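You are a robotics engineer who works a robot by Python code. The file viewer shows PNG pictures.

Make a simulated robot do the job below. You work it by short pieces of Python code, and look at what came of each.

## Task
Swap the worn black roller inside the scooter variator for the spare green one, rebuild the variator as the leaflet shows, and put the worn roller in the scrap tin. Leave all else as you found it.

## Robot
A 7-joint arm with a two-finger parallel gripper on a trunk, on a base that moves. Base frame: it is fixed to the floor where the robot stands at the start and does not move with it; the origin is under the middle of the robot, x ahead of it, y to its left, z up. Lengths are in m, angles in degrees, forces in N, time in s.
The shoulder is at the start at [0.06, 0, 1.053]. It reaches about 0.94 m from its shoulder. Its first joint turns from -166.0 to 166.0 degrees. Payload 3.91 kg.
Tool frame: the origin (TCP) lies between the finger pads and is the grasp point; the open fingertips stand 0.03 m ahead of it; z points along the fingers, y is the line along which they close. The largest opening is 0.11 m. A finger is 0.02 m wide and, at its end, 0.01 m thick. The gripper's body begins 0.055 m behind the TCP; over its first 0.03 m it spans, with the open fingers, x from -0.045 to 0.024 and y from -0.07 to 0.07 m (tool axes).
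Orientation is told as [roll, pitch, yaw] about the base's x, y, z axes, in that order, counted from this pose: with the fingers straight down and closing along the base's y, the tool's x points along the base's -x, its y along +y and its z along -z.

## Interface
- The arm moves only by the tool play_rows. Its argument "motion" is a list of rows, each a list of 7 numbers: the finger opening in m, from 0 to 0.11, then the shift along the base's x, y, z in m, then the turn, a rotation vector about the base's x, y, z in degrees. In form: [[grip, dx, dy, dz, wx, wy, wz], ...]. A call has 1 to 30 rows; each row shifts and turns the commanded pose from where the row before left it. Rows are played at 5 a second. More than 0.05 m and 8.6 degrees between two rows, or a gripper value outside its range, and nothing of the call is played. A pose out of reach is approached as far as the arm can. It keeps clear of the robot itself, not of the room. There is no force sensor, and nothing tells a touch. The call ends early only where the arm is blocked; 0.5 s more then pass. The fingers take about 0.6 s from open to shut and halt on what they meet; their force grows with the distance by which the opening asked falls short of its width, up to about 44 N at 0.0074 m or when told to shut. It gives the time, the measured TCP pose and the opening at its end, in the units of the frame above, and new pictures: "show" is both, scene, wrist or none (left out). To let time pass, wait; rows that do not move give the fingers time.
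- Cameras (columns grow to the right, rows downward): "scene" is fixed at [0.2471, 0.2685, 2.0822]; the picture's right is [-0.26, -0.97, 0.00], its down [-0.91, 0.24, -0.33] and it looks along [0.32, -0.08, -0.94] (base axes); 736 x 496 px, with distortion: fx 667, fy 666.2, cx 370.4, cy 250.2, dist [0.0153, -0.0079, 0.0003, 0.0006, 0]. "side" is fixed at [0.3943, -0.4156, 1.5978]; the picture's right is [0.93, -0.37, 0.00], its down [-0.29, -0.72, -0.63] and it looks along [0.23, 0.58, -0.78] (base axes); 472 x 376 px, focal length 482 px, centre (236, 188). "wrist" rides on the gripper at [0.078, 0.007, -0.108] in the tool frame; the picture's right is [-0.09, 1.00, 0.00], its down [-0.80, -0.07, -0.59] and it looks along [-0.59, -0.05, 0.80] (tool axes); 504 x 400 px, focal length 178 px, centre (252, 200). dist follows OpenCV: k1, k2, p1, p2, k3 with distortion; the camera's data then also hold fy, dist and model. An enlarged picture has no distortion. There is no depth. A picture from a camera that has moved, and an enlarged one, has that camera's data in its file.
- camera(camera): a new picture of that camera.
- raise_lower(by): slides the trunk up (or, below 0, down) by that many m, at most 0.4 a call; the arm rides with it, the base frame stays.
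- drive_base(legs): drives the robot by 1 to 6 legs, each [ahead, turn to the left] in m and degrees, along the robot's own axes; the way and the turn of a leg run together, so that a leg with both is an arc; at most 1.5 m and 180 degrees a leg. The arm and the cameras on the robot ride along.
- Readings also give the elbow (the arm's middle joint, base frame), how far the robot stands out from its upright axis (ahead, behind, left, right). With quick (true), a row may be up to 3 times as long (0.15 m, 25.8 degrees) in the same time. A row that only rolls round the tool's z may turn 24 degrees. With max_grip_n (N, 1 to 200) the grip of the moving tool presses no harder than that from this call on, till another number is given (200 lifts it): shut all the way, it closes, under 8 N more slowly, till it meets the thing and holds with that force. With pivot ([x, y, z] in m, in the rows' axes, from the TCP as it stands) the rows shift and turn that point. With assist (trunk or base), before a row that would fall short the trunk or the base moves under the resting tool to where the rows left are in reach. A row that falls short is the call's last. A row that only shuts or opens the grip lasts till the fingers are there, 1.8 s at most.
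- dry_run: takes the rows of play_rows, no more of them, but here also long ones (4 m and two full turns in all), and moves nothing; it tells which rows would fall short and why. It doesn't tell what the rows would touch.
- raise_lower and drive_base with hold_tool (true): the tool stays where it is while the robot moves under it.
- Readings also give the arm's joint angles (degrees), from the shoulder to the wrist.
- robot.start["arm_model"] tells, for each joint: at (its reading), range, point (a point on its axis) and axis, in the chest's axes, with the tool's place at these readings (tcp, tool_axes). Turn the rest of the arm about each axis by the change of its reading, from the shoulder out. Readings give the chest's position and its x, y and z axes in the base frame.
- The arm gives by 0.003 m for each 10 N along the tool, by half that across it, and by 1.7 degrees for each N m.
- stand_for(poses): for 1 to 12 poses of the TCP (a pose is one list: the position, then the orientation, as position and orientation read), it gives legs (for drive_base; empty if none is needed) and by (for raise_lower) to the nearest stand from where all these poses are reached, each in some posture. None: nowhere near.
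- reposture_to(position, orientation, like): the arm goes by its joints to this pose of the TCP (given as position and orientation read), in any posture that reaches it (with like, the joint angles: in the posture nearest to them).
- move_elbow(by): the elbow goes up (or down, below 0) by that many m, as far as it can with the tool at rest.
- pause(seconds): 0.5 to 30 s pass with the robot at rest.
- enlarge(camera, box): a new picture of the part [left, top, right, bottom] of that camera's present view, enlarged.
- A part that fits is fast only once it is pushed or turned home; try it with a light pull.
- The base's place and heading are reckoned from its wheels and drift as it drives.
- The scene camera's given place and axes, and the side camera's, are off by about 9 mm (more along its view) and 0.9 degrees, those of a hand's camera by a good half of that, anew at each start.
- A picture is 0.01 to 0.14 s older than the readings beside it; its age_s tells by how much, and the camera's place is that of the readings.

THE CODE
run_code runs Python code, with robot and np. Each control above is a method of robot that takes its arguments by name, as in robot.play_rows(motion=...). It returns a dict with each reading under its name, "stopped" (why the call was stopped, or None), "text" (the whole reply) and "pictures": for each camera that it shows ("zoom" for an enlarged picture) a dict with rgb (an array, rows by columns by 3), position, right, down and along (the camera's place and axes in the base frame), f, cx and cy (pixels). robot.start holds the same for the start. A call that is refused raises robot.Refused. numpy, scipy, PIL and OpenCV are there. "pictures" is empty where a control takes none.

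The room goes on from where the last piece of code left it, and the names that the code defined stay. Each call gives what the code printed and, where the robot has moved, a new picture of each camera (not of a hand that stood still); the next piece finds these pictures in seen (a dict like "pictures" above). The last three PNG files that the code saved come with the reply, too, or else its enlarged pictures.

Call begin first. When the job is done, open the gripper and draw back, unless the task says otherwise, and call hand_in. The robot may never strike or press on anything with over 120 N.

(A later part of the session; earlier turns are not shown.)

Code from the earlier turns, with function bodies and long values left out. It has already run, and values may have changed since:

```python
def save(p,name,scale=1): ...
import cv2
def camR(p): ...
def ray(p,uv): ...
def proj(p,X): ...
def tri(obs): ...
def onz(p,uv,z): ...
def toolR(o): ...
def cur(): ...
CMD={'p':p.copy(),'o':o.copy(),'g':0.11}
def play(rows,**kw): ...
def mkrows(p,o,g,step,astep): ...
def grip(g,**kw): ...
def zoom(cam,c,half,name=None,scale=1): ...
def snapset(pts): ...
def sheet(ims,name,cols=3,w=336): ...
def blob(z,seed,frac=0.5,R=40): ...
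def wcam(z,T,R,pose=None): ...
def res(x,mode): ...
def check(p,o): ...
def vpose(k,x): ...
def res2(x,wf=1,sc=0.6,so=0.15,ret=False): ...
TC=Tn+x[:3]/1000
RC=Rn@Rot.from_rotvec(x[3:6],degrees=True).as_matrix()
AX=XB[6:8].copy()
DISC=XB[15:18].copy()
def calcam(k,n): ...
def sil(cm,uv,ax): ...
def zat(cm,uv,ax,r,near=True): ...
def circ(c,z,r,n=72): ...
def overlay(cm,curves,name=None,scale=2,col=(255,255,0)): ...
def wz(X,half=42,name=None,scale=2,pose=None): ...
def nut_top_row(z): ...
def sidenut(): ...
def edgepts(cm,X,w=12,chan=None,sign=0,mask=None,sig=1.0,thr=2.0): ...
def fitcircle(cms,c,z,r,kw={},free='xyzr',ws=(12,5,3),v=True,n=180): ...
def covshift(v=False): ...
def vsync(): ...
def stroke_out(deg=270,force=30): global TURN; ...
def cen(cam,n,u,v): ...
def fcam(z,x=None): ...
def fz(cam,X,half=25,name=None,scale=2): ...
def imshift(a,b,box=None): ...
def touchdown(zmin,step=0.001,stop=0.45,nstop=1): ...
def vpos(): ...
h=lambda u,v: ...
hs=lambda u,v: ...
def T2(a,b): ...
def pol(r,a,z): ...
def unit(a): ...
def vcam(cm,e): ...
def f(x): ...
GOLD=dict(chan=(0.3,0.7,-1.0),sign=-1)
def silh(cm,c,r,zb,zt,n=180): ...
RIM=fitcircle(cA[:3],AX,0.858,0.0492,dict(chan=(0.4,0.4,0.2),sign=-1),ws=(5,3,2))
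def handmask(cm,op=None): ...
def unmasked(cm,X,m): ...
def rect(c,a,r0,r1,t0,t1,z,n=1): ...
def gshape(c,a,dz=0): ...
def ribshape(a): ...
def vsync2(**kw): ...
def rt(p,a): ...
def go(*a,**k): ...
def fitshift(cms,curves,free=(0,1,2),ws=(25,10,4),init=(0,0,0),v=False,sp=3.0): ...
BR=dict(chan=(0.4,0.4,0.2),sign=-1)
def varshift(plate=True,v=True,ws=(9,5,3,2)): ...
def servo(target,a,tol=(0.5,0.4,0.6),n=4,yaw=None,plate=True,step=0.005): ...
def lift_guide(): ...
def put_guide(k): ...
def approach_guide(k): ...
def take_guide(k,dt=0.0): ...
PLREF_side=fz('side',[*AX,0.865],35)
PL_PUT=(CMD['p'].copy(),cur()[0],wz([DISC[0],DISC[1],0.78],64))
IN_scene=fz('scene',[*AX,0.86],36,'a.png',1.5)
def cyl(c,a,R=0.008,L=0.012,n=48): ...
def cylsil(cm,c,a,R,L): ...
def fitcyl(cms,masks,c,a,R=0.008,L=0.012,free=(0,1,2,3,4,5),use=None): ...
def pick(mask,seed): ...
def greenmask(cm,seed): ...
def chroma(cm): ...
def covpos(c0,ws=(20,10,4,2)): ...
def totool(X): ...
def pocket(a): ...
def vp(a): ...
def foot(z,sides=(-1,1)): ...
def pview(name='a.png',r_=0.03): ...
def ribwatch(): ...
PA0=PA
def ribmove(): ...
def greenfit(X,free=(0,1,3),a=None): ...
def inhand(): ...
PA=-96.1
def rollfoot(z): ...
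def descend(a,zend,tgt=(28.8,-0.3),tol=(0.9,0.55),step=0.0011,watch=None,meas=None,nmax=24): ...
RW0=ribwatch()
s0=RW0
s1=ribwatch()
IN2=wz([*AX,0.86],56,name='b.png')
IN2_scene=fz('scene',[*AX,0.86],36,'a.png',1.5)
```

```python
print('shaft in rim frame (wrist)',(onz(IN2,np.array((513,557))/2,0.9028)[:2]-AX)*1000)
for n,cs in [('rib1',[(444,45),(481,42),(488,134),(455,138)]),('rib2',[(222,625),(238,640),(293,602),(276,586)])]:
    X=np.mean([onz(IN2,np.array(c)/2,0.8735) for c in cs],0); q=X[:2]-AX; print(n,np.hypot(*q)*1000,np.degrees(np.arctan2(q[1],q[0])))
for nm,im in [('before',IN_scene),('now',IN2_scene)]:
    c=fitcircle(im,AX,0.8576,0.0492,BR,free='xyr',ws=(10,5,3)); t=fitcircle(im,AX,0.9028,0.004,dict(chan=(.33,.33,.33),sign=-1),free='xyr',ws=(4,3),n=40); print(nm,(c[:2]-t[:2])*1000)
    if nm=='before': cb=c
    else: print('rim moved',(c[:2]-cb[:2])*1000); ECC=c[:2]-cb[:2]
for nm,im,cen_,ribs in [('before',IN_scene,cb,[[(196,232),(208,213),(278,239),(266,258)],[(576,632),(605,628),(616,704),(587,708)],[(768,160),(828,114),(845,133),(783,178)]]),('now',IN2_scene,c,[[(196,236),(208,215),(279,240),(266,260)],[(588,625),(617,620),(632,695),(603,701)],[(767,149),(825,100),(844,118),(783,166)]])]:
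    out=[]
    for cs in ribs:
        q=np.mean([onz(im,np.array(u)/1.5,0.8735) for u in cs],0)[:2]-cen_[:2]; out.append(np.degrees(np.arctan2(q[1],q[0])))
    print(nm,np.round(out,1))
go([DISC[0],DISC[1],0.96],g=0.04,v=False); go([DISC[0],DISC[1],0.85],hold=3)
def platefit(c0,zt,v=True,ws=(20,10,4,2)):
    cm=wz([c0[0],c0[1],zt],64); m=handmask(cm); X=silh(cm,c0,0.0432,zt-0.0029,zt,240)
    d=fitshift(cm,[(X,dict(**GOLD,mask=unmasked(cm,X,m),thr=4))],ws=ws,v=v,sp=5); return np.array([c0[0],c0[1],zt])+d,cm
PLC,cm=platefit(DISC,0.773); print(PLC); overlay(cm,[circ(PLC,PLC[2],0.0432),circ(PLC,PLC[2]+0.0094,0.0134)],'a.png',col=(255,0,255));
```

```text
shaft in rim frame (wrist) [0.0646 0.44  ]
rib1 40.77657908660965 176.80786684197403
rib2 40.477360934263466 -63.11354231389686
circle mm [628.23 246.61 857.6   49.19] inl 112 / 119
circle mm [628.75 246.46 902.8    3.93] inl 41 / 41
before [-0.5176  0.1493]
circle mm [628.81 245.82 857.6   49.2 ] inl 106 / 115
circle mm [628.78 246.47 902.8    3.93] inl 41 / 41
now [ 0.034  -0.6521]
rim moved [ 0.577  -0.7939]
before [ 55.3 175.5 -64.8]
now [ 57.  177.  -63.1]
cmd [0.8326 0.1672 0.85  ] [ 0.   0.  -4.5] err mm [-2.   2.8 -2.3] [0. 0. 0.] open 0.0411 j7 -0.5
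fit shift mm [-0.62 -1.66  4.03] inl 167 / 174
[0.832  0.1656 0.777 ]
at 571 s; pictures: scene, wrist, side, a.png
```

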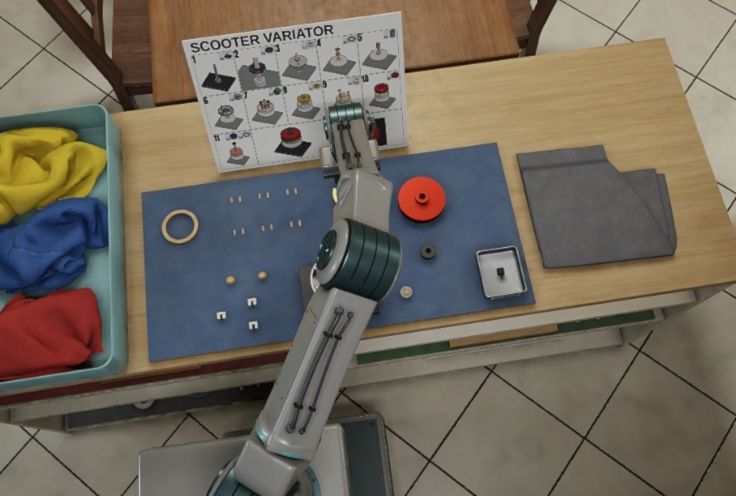

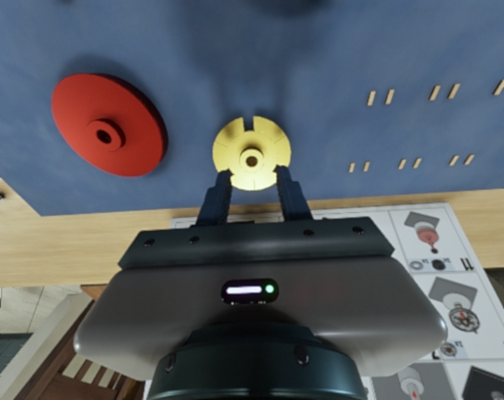

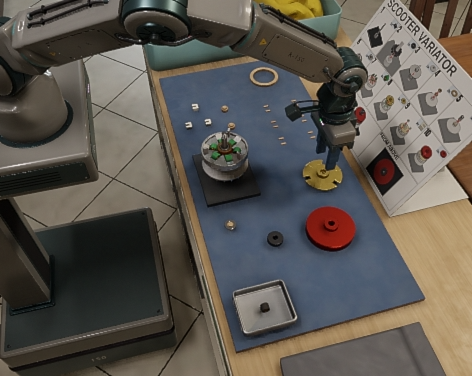

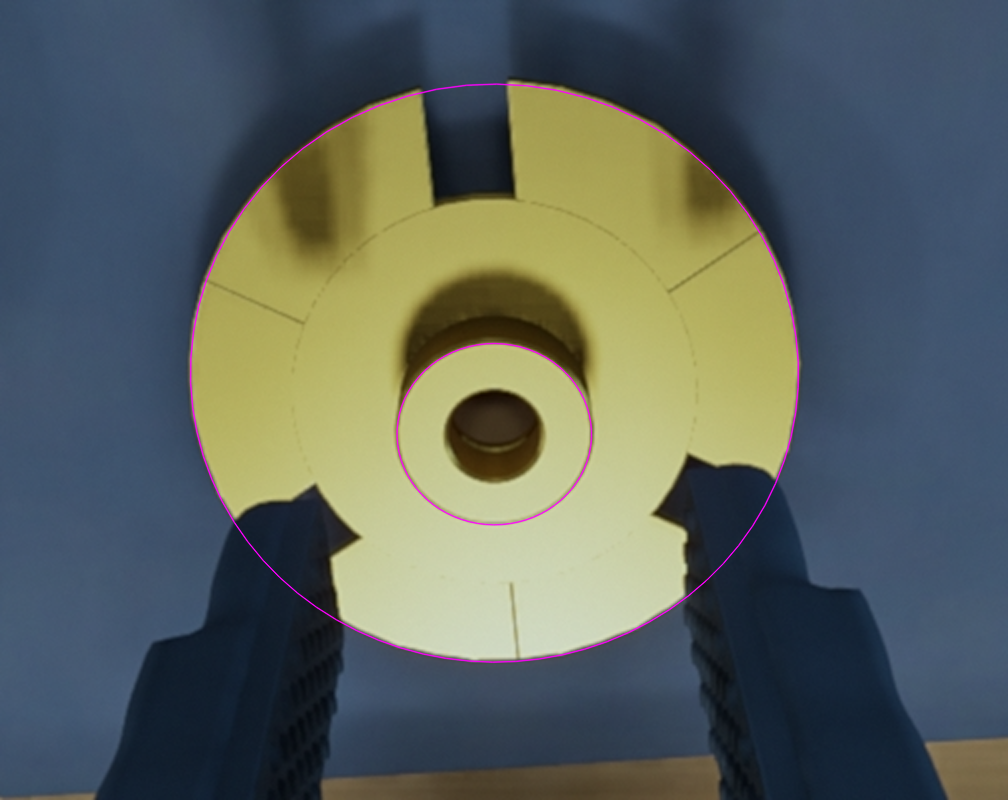

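```python
RIBS=[57.0,177.0,-63.0]; SHOFF=np.array([0.00005,0.00055,0])
ref=PL_PUT[2]; m=handmask(ref,0.0274); c0=np.array([*PL_PUT[0][:2],PL_PUT[0][2]-0.0333]); X=silh(ref,c0,0.0432,c0[2]-0.0029,c0[2],240)
d=fitshift(ref,[(X,dict(**GOLD,mask=unmasked(ref,X,m),thr=4))],ws=(10,4,2),v=True,sp=5); PREL=c0+d-PL_PUT[0]; print('ref offset',PREL*1000)
PREL[:2]=PREL[:2]-np.array([0,0.0])
go(PLC-PREL+[0,0,0.014],step=0.01,hold=3); PLC,cm=platefit(PLC,PLC[2],ws=(12,5,2))
for i in range(3):
    go(PLC-PREL,step=0.005,hold=3,v=False); PLC,cm=platefit(PLC,PLC[2],ws=(10,4,2)); e=(PLC-PREL-CMD['p'])*1000; print(e)
    if np.all(abs(e)<[0.6,0.6,0.8]): break
grip(0.0,max_grip_n=22); PLC,cm=platefit(PLC,PLC[2],ws=(10,4,2)); print('in tool',totool(PLC))
go(d=[0,0,0.02],step=0.004,hold=2); PLC,cm=platefit(PLC,PLC[2]+0.02,ws=(10,4,2)); PIN=totool(PLC); print('in tool',PIN)
def notches(c,a0,z): return [rect(c,a0+k*120,0.0291,0.0432,-0.00555,0.00555,z) for k in range(3)]
overlay(cm,[circ(PLC,PLC[2],0.0432),circ(PLC,PLC[2]+0.0094,0.0134),circ(PLC,PLC[2]+0.0094,0.0067)]+notches(PLC,CMD['o'][2]+180,PLC[2]),'a.png',col=(255,0,255)); PLHAND=cm
```

```text
fit shift mm [-0.2   0.1   0.29] inl 108 / 124
ref offset [ -0.1968   0.1043 -33.0101]
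cmd [0.8322 0.1655 0.824 ] [ 0.   0.  -4.5] err mm [-1.4  2.5 -2. ] [0. 0. 0.] open 0.0411 j7 -0.3
fit shift mm [ 0.2  -0.59 -1.2 ] inl 149 / 159
fit shift mm [-0.45  1.06 -0.61] inl 124 / 136
[-0.4486  1.0585 -0.608 ]
fit shift mm [-0.32 -0.11 -0.13] inl 128 / 142
[-0.3198 -0.1093 -0.1309]
grip 0.0 -> 0.0274 err mm [ 0.2  2.  -2.4] None
fit shift mm [-0.08  0.04  0.24] inl 127 / 141
in tool [ 0.6015 -0.0154 32.9033]
cmd [0.8319 0.1659 0.8282] [ 0.   0.  -4.5] err mm [-0.2  3.1 -0.8] [0.  0.1 0. ] open 0.0274 j7 0.0
fit shift mm [0.02 0.01 0.01] inl 131 / 144
in tool [ 0.5833 -0.0089 32.8952]
at 577 s; pictures: scene, wrist, side, a.png
```

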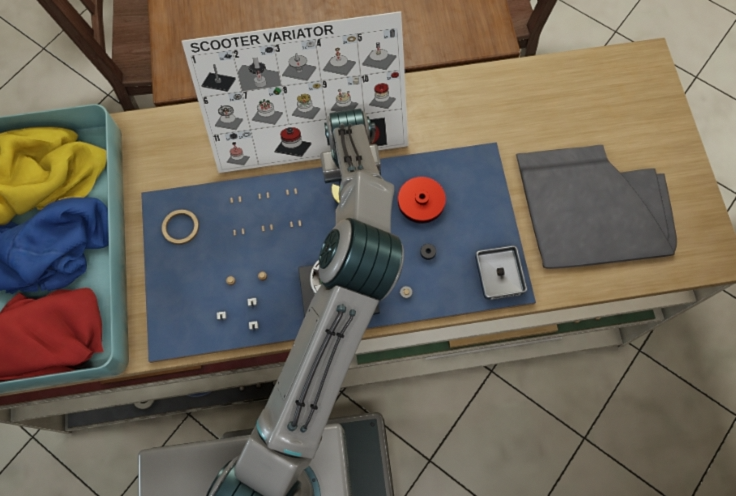

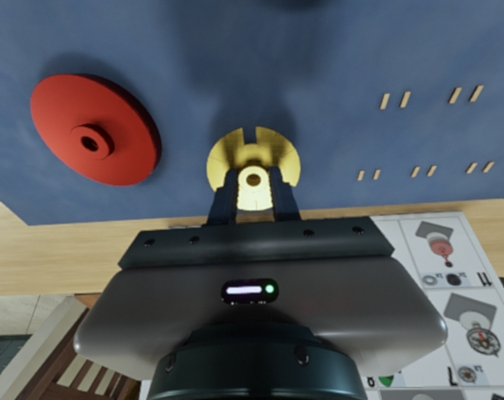

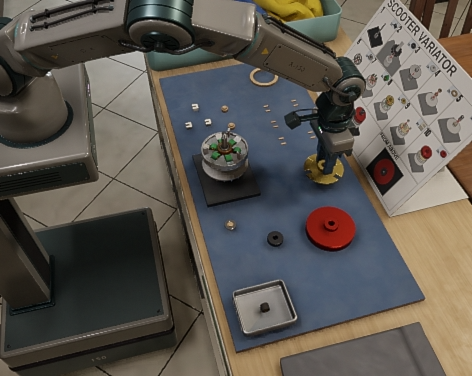

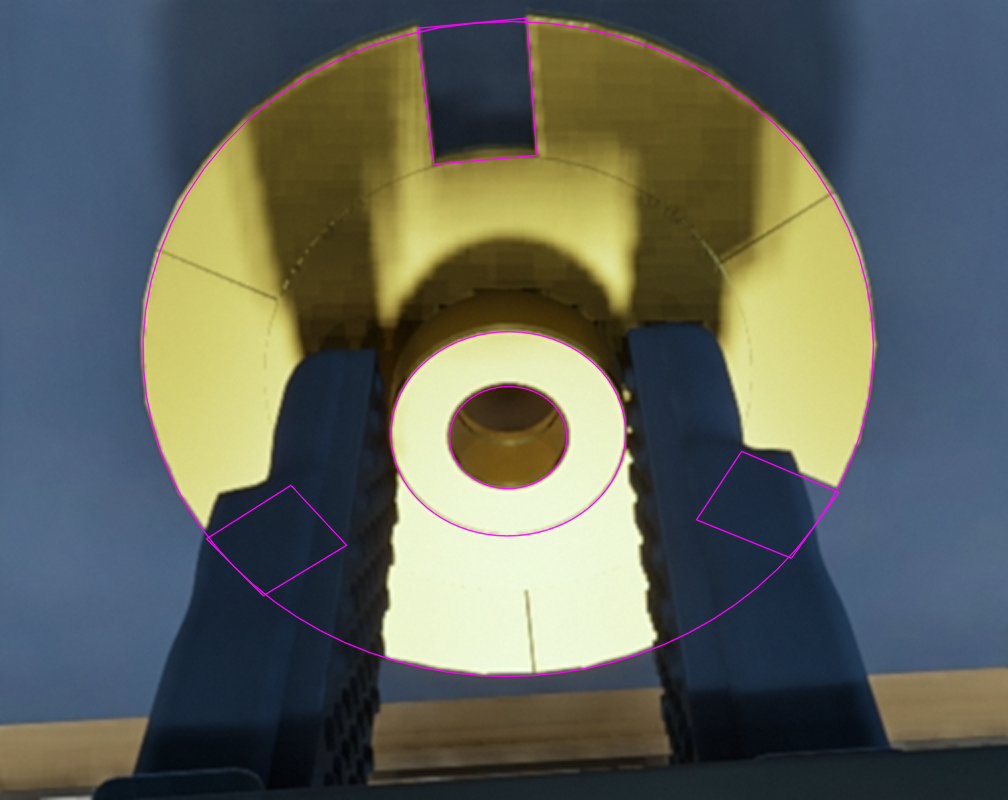

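```python
HELD=[]
_hm=handmask
def handmask(cm,op=None):
    m=_hm(cm,op).astype(np.uint8)
    c=dict(position=TC,right=RC[:,0],down=RC[:,1],along=RC[:,2],f=cm['f'],cx=cm['cx'],cy=cm['cy'])
    for P in HELD: cv2.fillConvexPoly(m,cv2.convexHull(proj(c,P).astype(np.int32)),1)
    return m>0
HELD[:]=[np.concatenate([circ((0.0006,0),z,0.0445) for z in (0.0329,0.036)])]
go(d=[0,0,0.135],step=0.025,v=False); CMD['p']=0.3*CMD['p']+0.7*cur()[0]
A=177.0; PT=(-0.7,-0.55)
def tg(z,rt_=None,a=None):
    r_,t_=rt_ or PT; a=A if a is None else a; return pol(r_/1000,a,z)+t_/1000*unit(a+90)
go(tg(0.965),yaw=-3.0,step=0.02,hold=3); cm=vsync2(plate=False); print(rt(CMD['p'],A),'meas',rt(cur()[0],A))
go(tg(0.946),step=0.005,hold=3); cm=vsync2(plate=False); print(rt(CMD['p'],A),'meas',rt(cur()[0],A))
overlay(cm,[circ(RIM,RIM[2],RIM[3]),circ(AX+SHOFF[:2],0.9028,0.004)]+ribshape(177),'a.png'); fz('side',[*AX,0.895],35,'b.png');
```

```text
cmd [0.6295 0.2468 0.965 ] [ 0.  0. -3.] err mm [1.1 0.  0.9] [-0.1  0.3  0. ] open 0.0274 j7 -3.9
fit shift mm [-1.21  1.01 -0.03] inl 109 / 111
[ -1.96   0.4  965.03] meas [ -1.82  -0.63 965.9 ]
cmd [0.6295 0.2468 0.946 ] [ 0.  0. -3.] err mm [-1.5  1.3  2.6] [-0.1  0.3  0. ] open 0.0274 j7 -1.9
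fit shift mm [ 0.56 -0.26 -0.46] inl 108 / 108
[ -0.13  -0.78 946.46] meas [  0.85  -1.79 948.6 ]
at 584 s; pictures: scene, wrist, side, a.png, b.png
```

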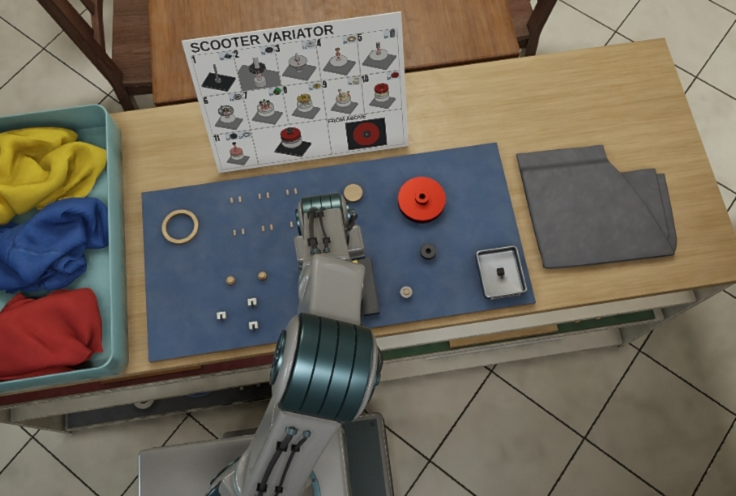

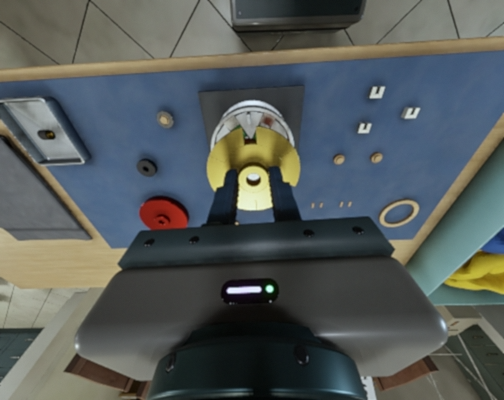

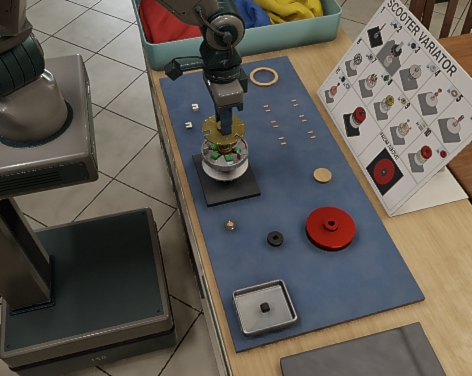

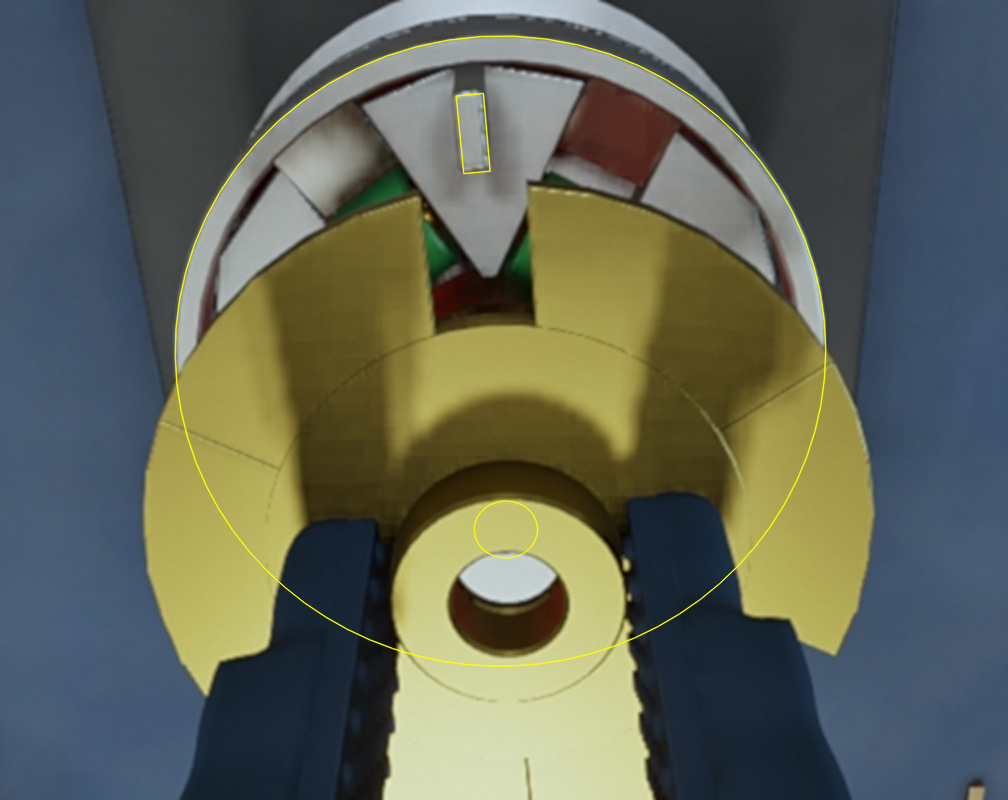

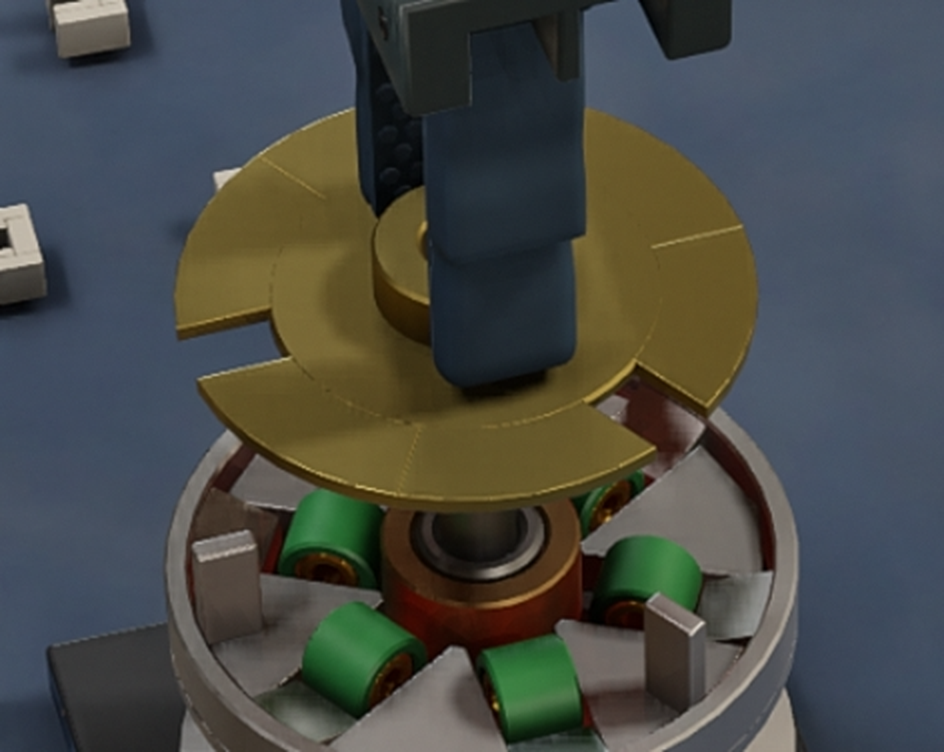

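```python
go(tg(0.9405),step=0.003,hold=3,v=False); print(vp(A))
go(tg(0.935),step=0.0015,hold=3,v=False); print(vp(A))
go(tg(0.9295),step=0.0015,hold=3,v=False); print(vp(A)); vsync2(plate=False)
cm=wz([*AX,0.9028],25); overlay(cm,[circ(AX+SHOFF[:2],0.9028,0.004)],'a.png',col=(255,0,0));
```

```text
[ -1.42  -1.3  939.68]
[ -1.49  -0.7  934.17]
[ -0.78  -0.68 928.11]
fit shift mm [-0.09 -0.13  1.39] inl 98 / 101
at 588 s; pictures: scene, wrist, side, a.png
```

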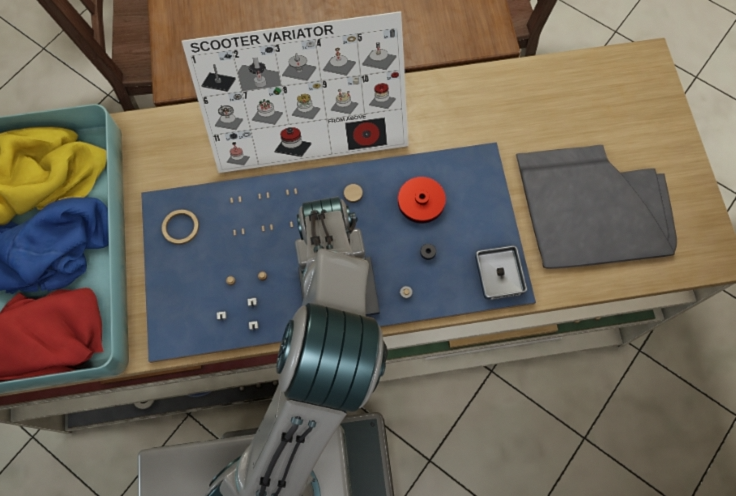

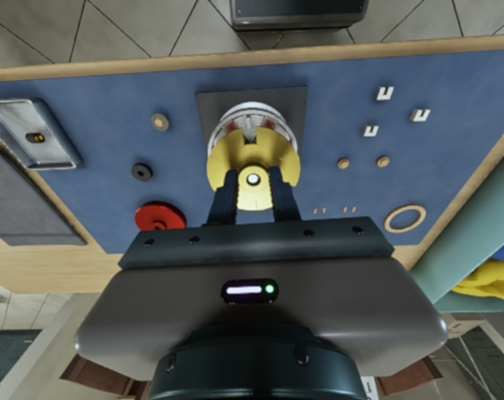

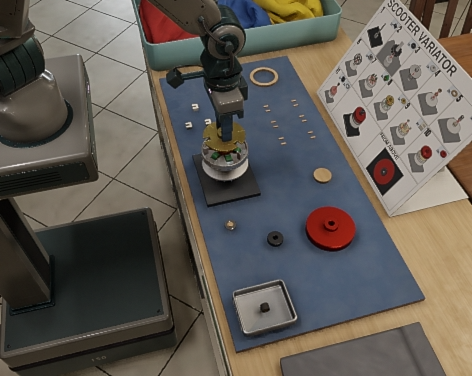

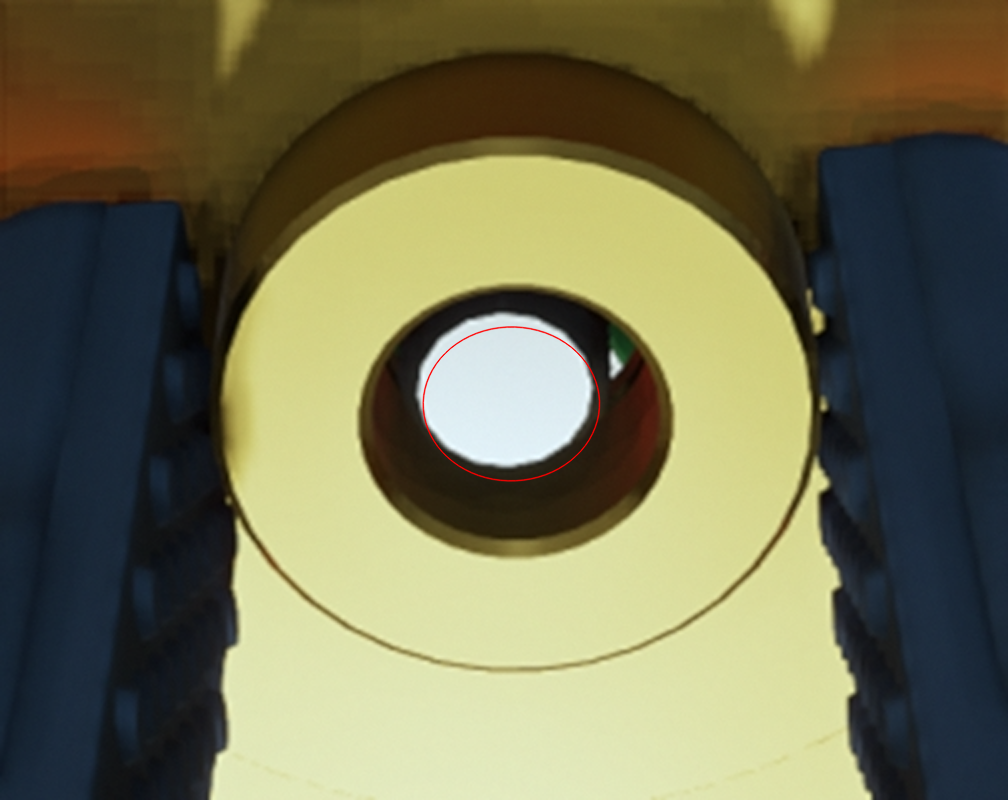

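```python
def descend2(a,zend,tgt,tol=(0.6,0.5),step=0.0015,meas=None,nmax=30,lag=2.6,fix=0.45):
    "step down with sideways corrections; stop at zend or when the hand lags behind the command"
    meas=meas or (lambda: vp(a)); p=meas(); off=p[2]-CMD['p'][2]*1000; nl=0
    for i in range(nmax):
        er,et=p[0]-tgt[0],p[1]-tgt[1]; d=np.zeros(3)
        if nl<2:
            if abs(et)>tol[1]: d-=np.sign(et)*min(abs(et),fix)/1000*unit(a+90)
            if abs(er)>tol[0]: d-=np.sign(er)*min(abs(er),fix)/1000*unit(a)
        if d.any(): nl+=1
        else:
            if p[2]<zend: return 'end',p
            d[2]=-step; nl=0
        go(d=d,step=0.0008,hold=3,v=False); p=meas(); print(rt(CMD['p'],a),p)
        if p[2]-CMD['p'][2]*1000-off>lag: return 'blocked',p
    return 'nmax',p
print(descend2(A,921.5,(-0.5,-0.3)))
cm=wz([*AX,0.897],25,name='a.png'); fz('side',[*AX,0.88],35,'b.png');
```

```text
[ -0.78  -0.68 926.61] [ -1.03  -1.01 926.65]
[ -0.78  -0.23 926.61] [ -0.91   0.02 926.35]
[ -0.78  -0.23 925.11] [ -1.04   0.04 925.47]
[ -0.78  -0.23 923.61] [ -1.19  -0.79 924.25]
[ -0.33  -0.23 923.61] [ -0.33  -1.   923.81]
[ -0.33   0.22 923.61] [ -0.26  -0.02 923.87]
[ -0.33   0.22 922.11] [ -0.32   0.02 922.49]
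[ -0.33   0.22 920.61] [ -0.52   0.09 921.76]
[ -0.33   0.22 919.11] [ -0.52   0.09 920.54]
('end', array([ -0.52,   0.09, 920.54]))
at 597 s; pictures: scene, wrist, side, a.png, b.png
```

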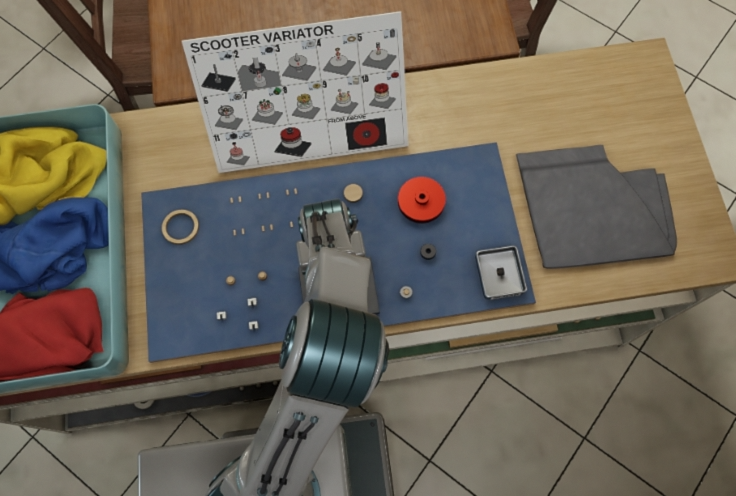

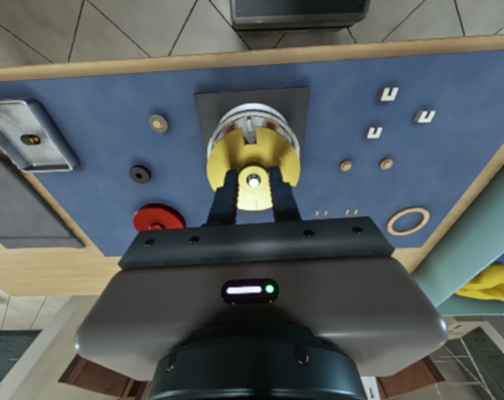

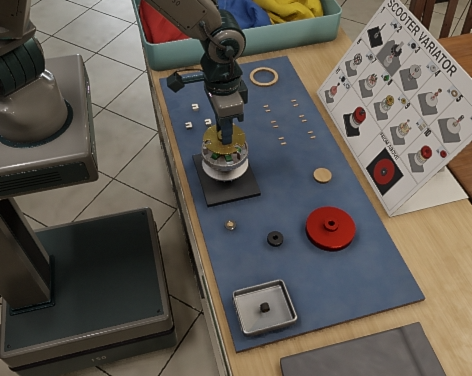

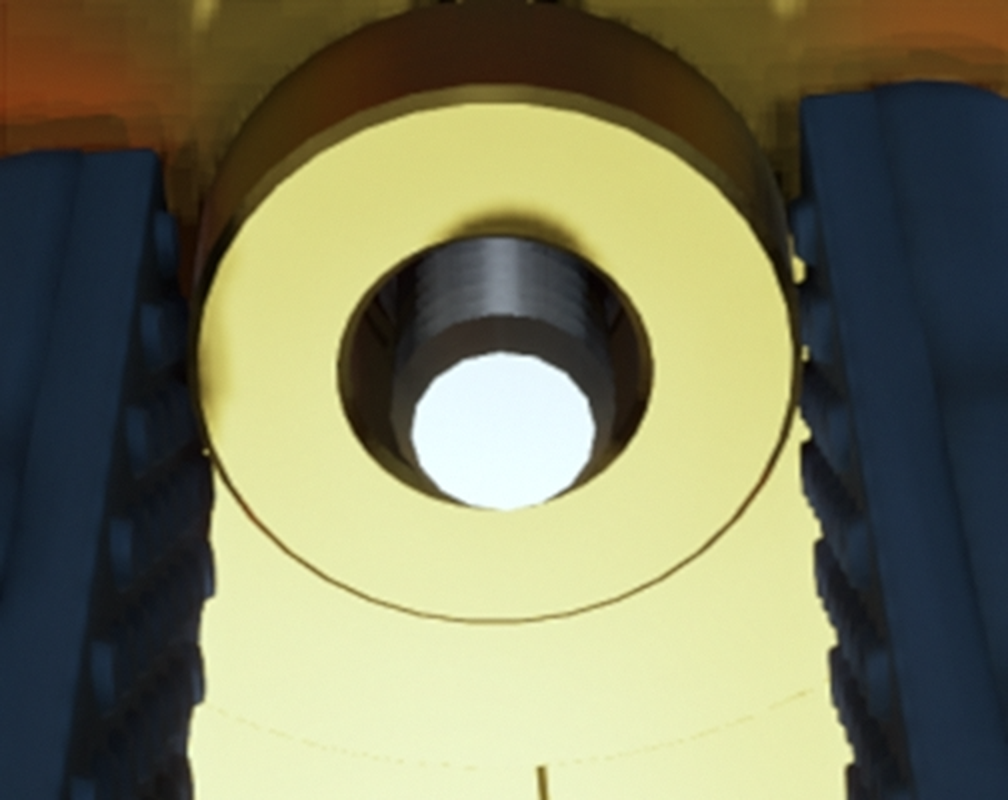

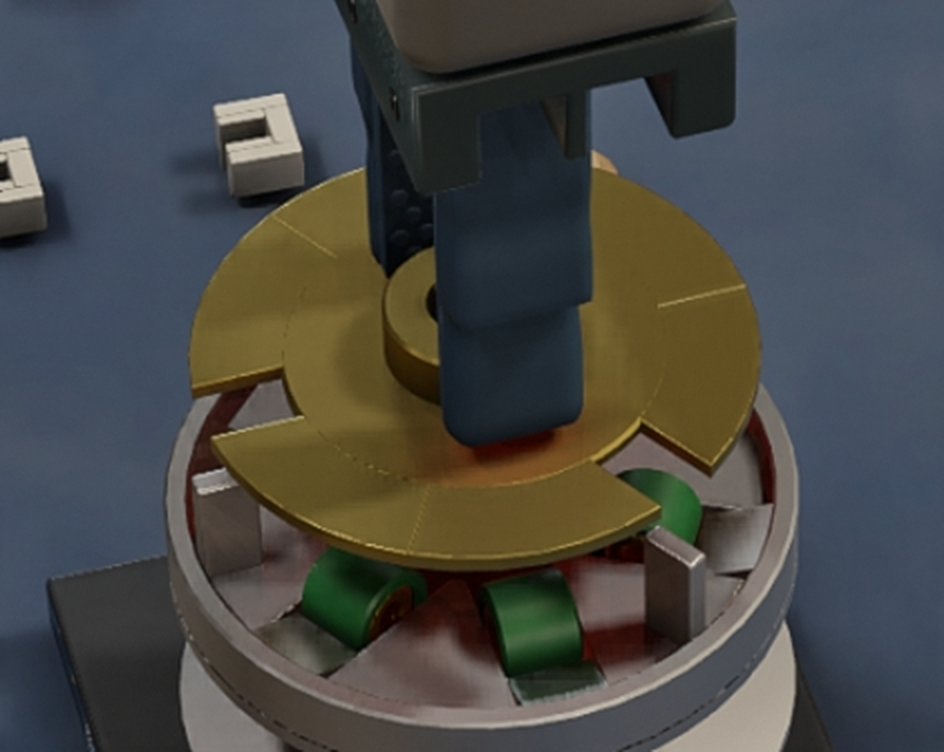

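```python
print(descend2(A,904.5,(-0.6,-0.15),step=0.0025,tol=(0.7,0.6),lag=3.0))
cm=wz(pol(0.036,A,0.870),25,name='a.png'); fz('side',[*AX,0.865],35,'b.png');
```

```text
[ -0.33   0.22 916.61] [ -0.82  -0.74 918.25]
[ -0.33   0.22 914.11] [ -0.87  -0.71 915.45]
[ -0.33   0.22 911.61] [ -0.97  -0.47 913.49]
[ -0.33   0.22 909.11] [ -1.03  -0.42 910.48]
[ -0.33   0.22 906.61] [ -0.15   0.21 908.29]
[ -0.33   0.22 904.11] [ -0.55  -0.59 906.29]
[ -0.33   0.22 901.61] [ -0.63   0.1  904.96]
[ -0.33   0.22 899.11] [ -0.68  -0.02 902.98]
('end', array([ -0.68,  -0.02, 902.98]))
at 609 s; pictures: scene, wrist, side, a.png, b.png
```

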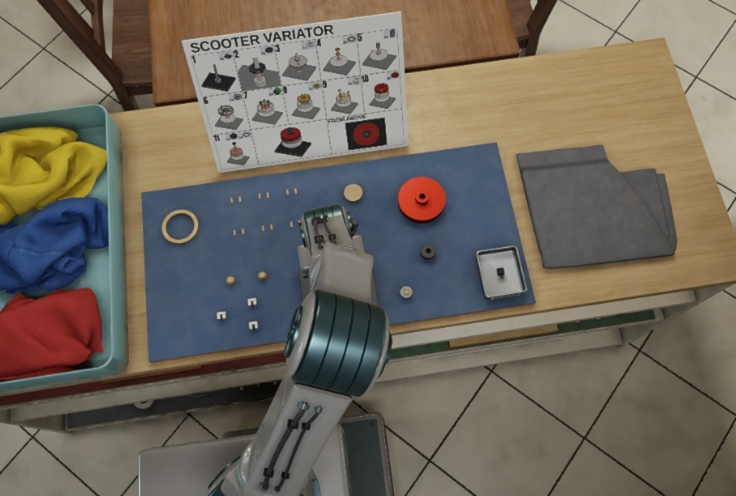

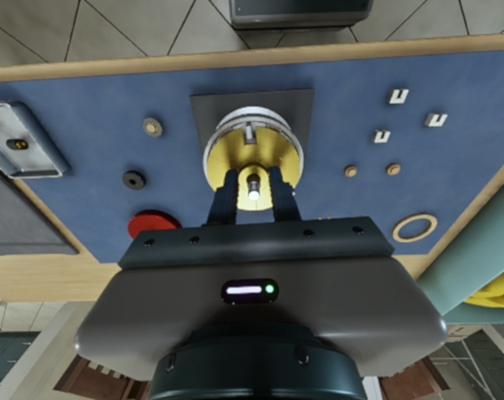

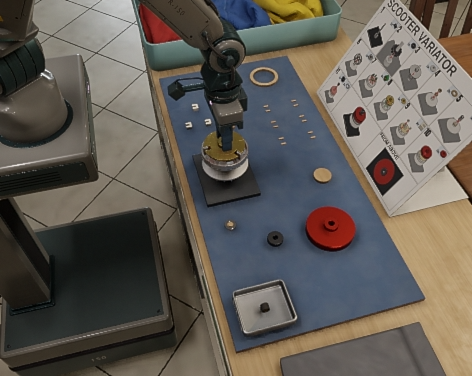

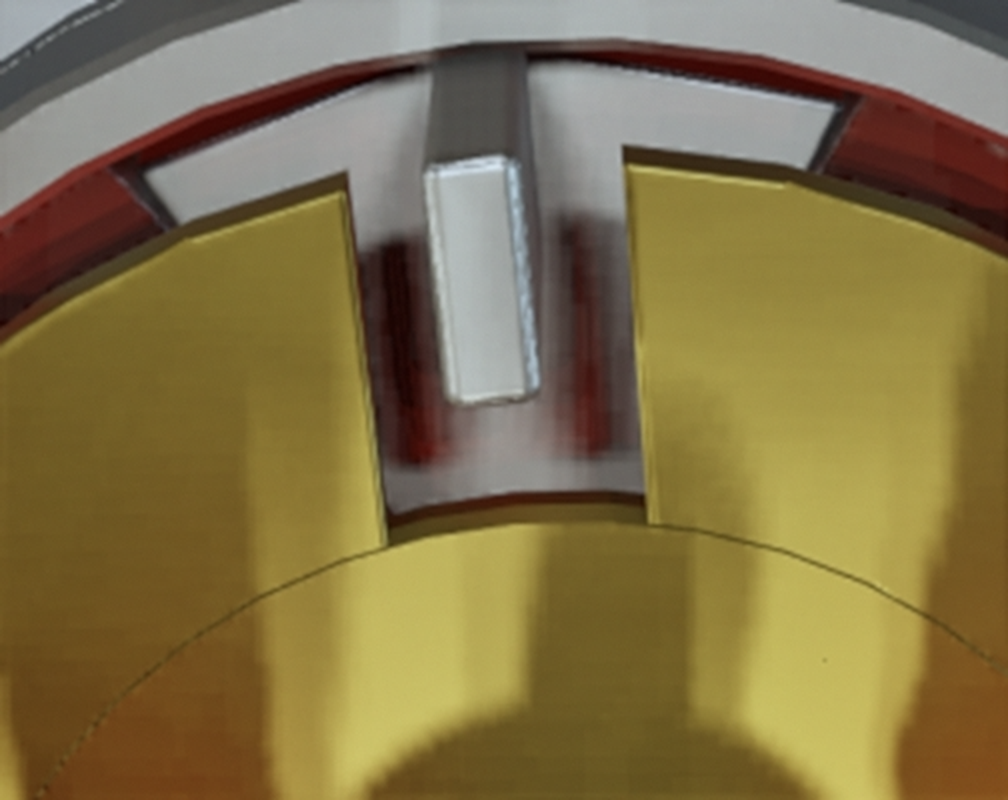

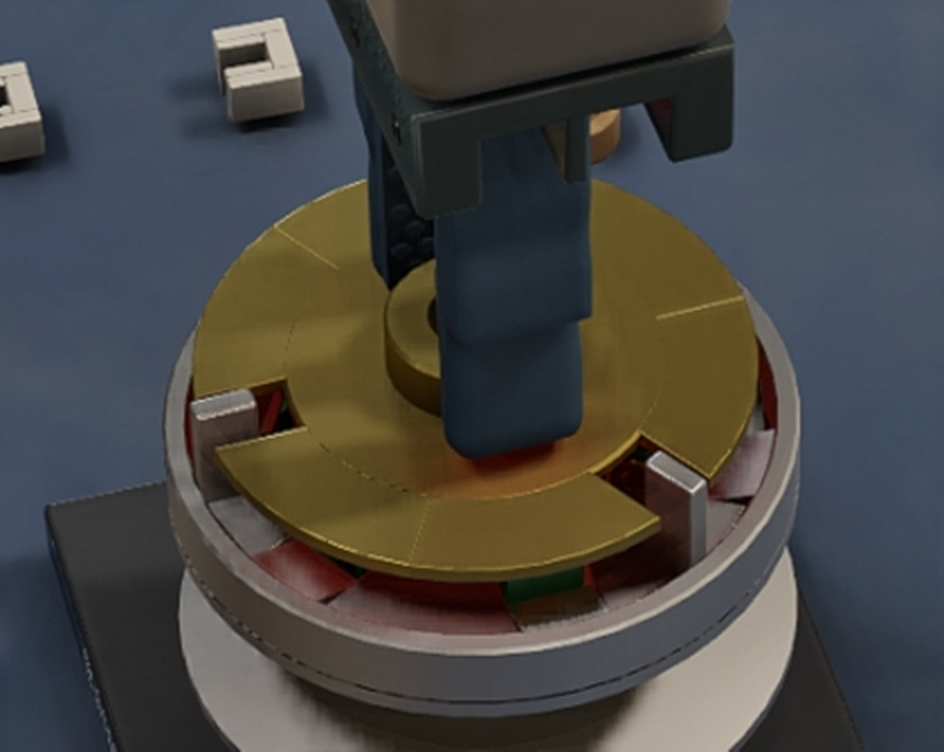

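```python
import inspect
print(CMD, cur())
```

```text
{'p': array([0.6291, 0.246 , 0.8991]), 'o': array([ 0.,  0., -3.]), 'g': 0.0} (array([0.6283, 0.2466, 0.9022]), array([-0.1,  0.3, -3. ]))
at 609 s; pictures: none, as the robot has not moved
```

```python
a=fz('side',[*AX,0.865],35,'a.png'); 
b=fz('scene',[*AX,0.87],40,'b.png')
c=wz([*AX,0.862],64,'c.png')
print([cur()[0] for i in range(3)])
```

```text
[array([0.6283, 0.2466, 0.9022]), array([0.6283, 0.2466, 0.9022]), array([0.6283, 0.2466, 0.9022])]
at 609 s; pictures: a.png, b.png, c.png
```

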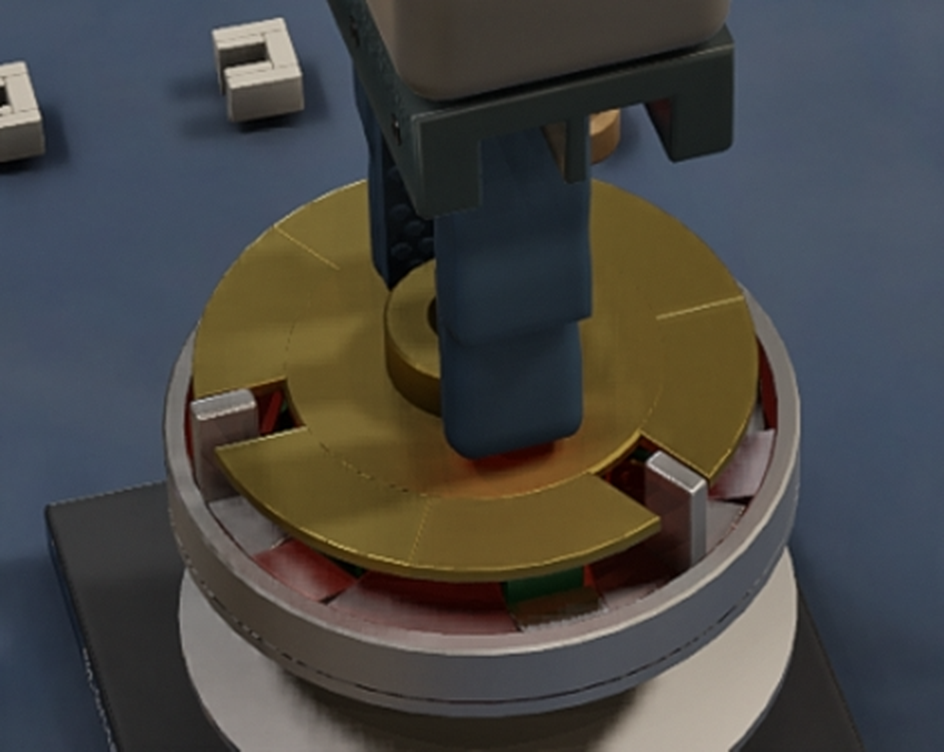

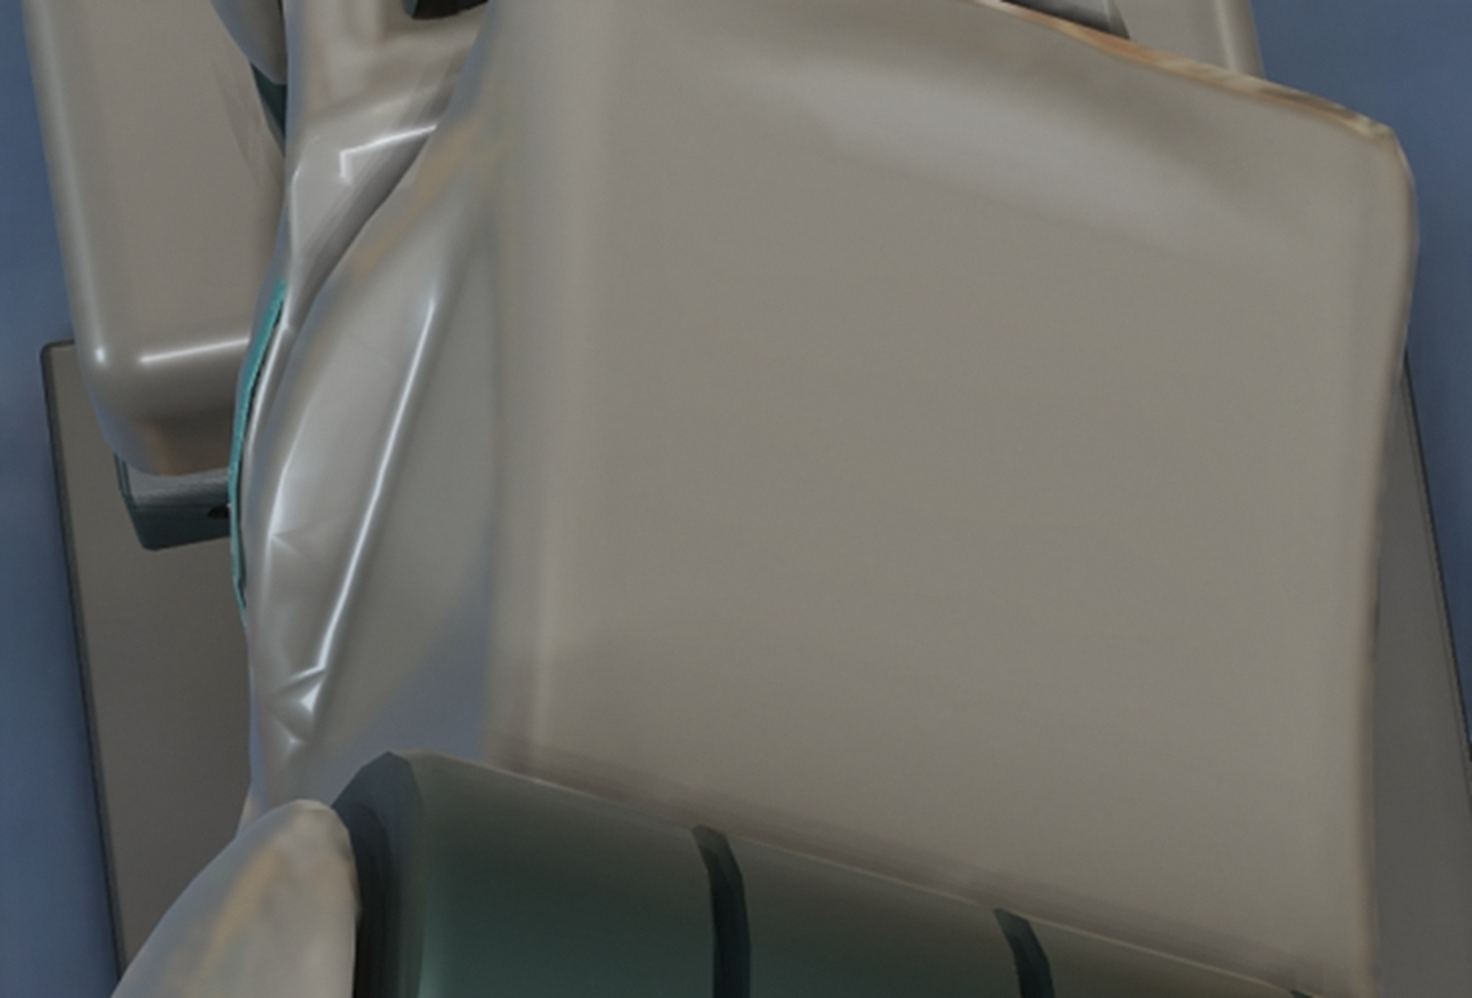

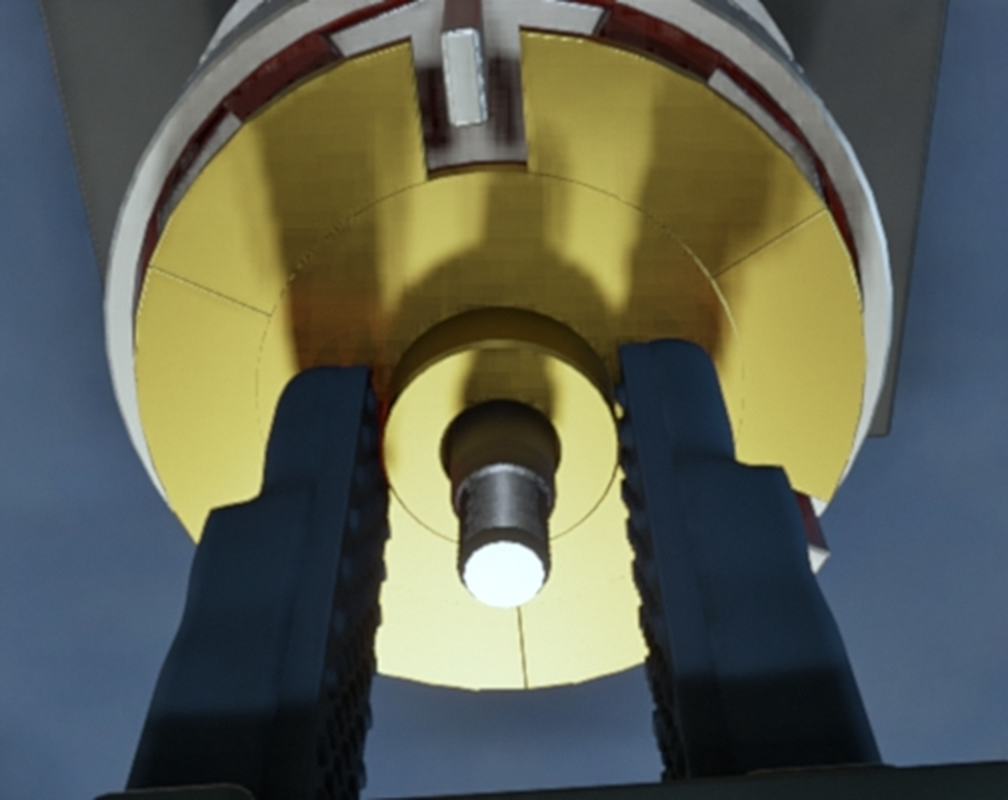

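```python
out=touchdown(0.8951,step=0.001,stop=0.35,nstop=2)
print(vp(177), rt(CMD['p'],177), cur())
a=fz('side',[*AX,0.865],35); sheet([PLREF_side,a],'a.png',cols=2,w=700)
c=wz([*AX,0.862],64,'c.png')
```

```text
touchdown [(np.float64(0.8981), 1.57), (np.float64(0.8971), 1.46), (np.float64(0.8961), 0.1), (np.float64(0.8951), 0.0)] moved 3.13
[ -0.38   0.07 898.88] [ -0.33   0.22 895.11] (array([0.6297, 0.2471, 0.8992]), array([-0.1,  0.2, -3. ]))
at 612 s; pictures: scene, wrist, side, a.png, c.png
```

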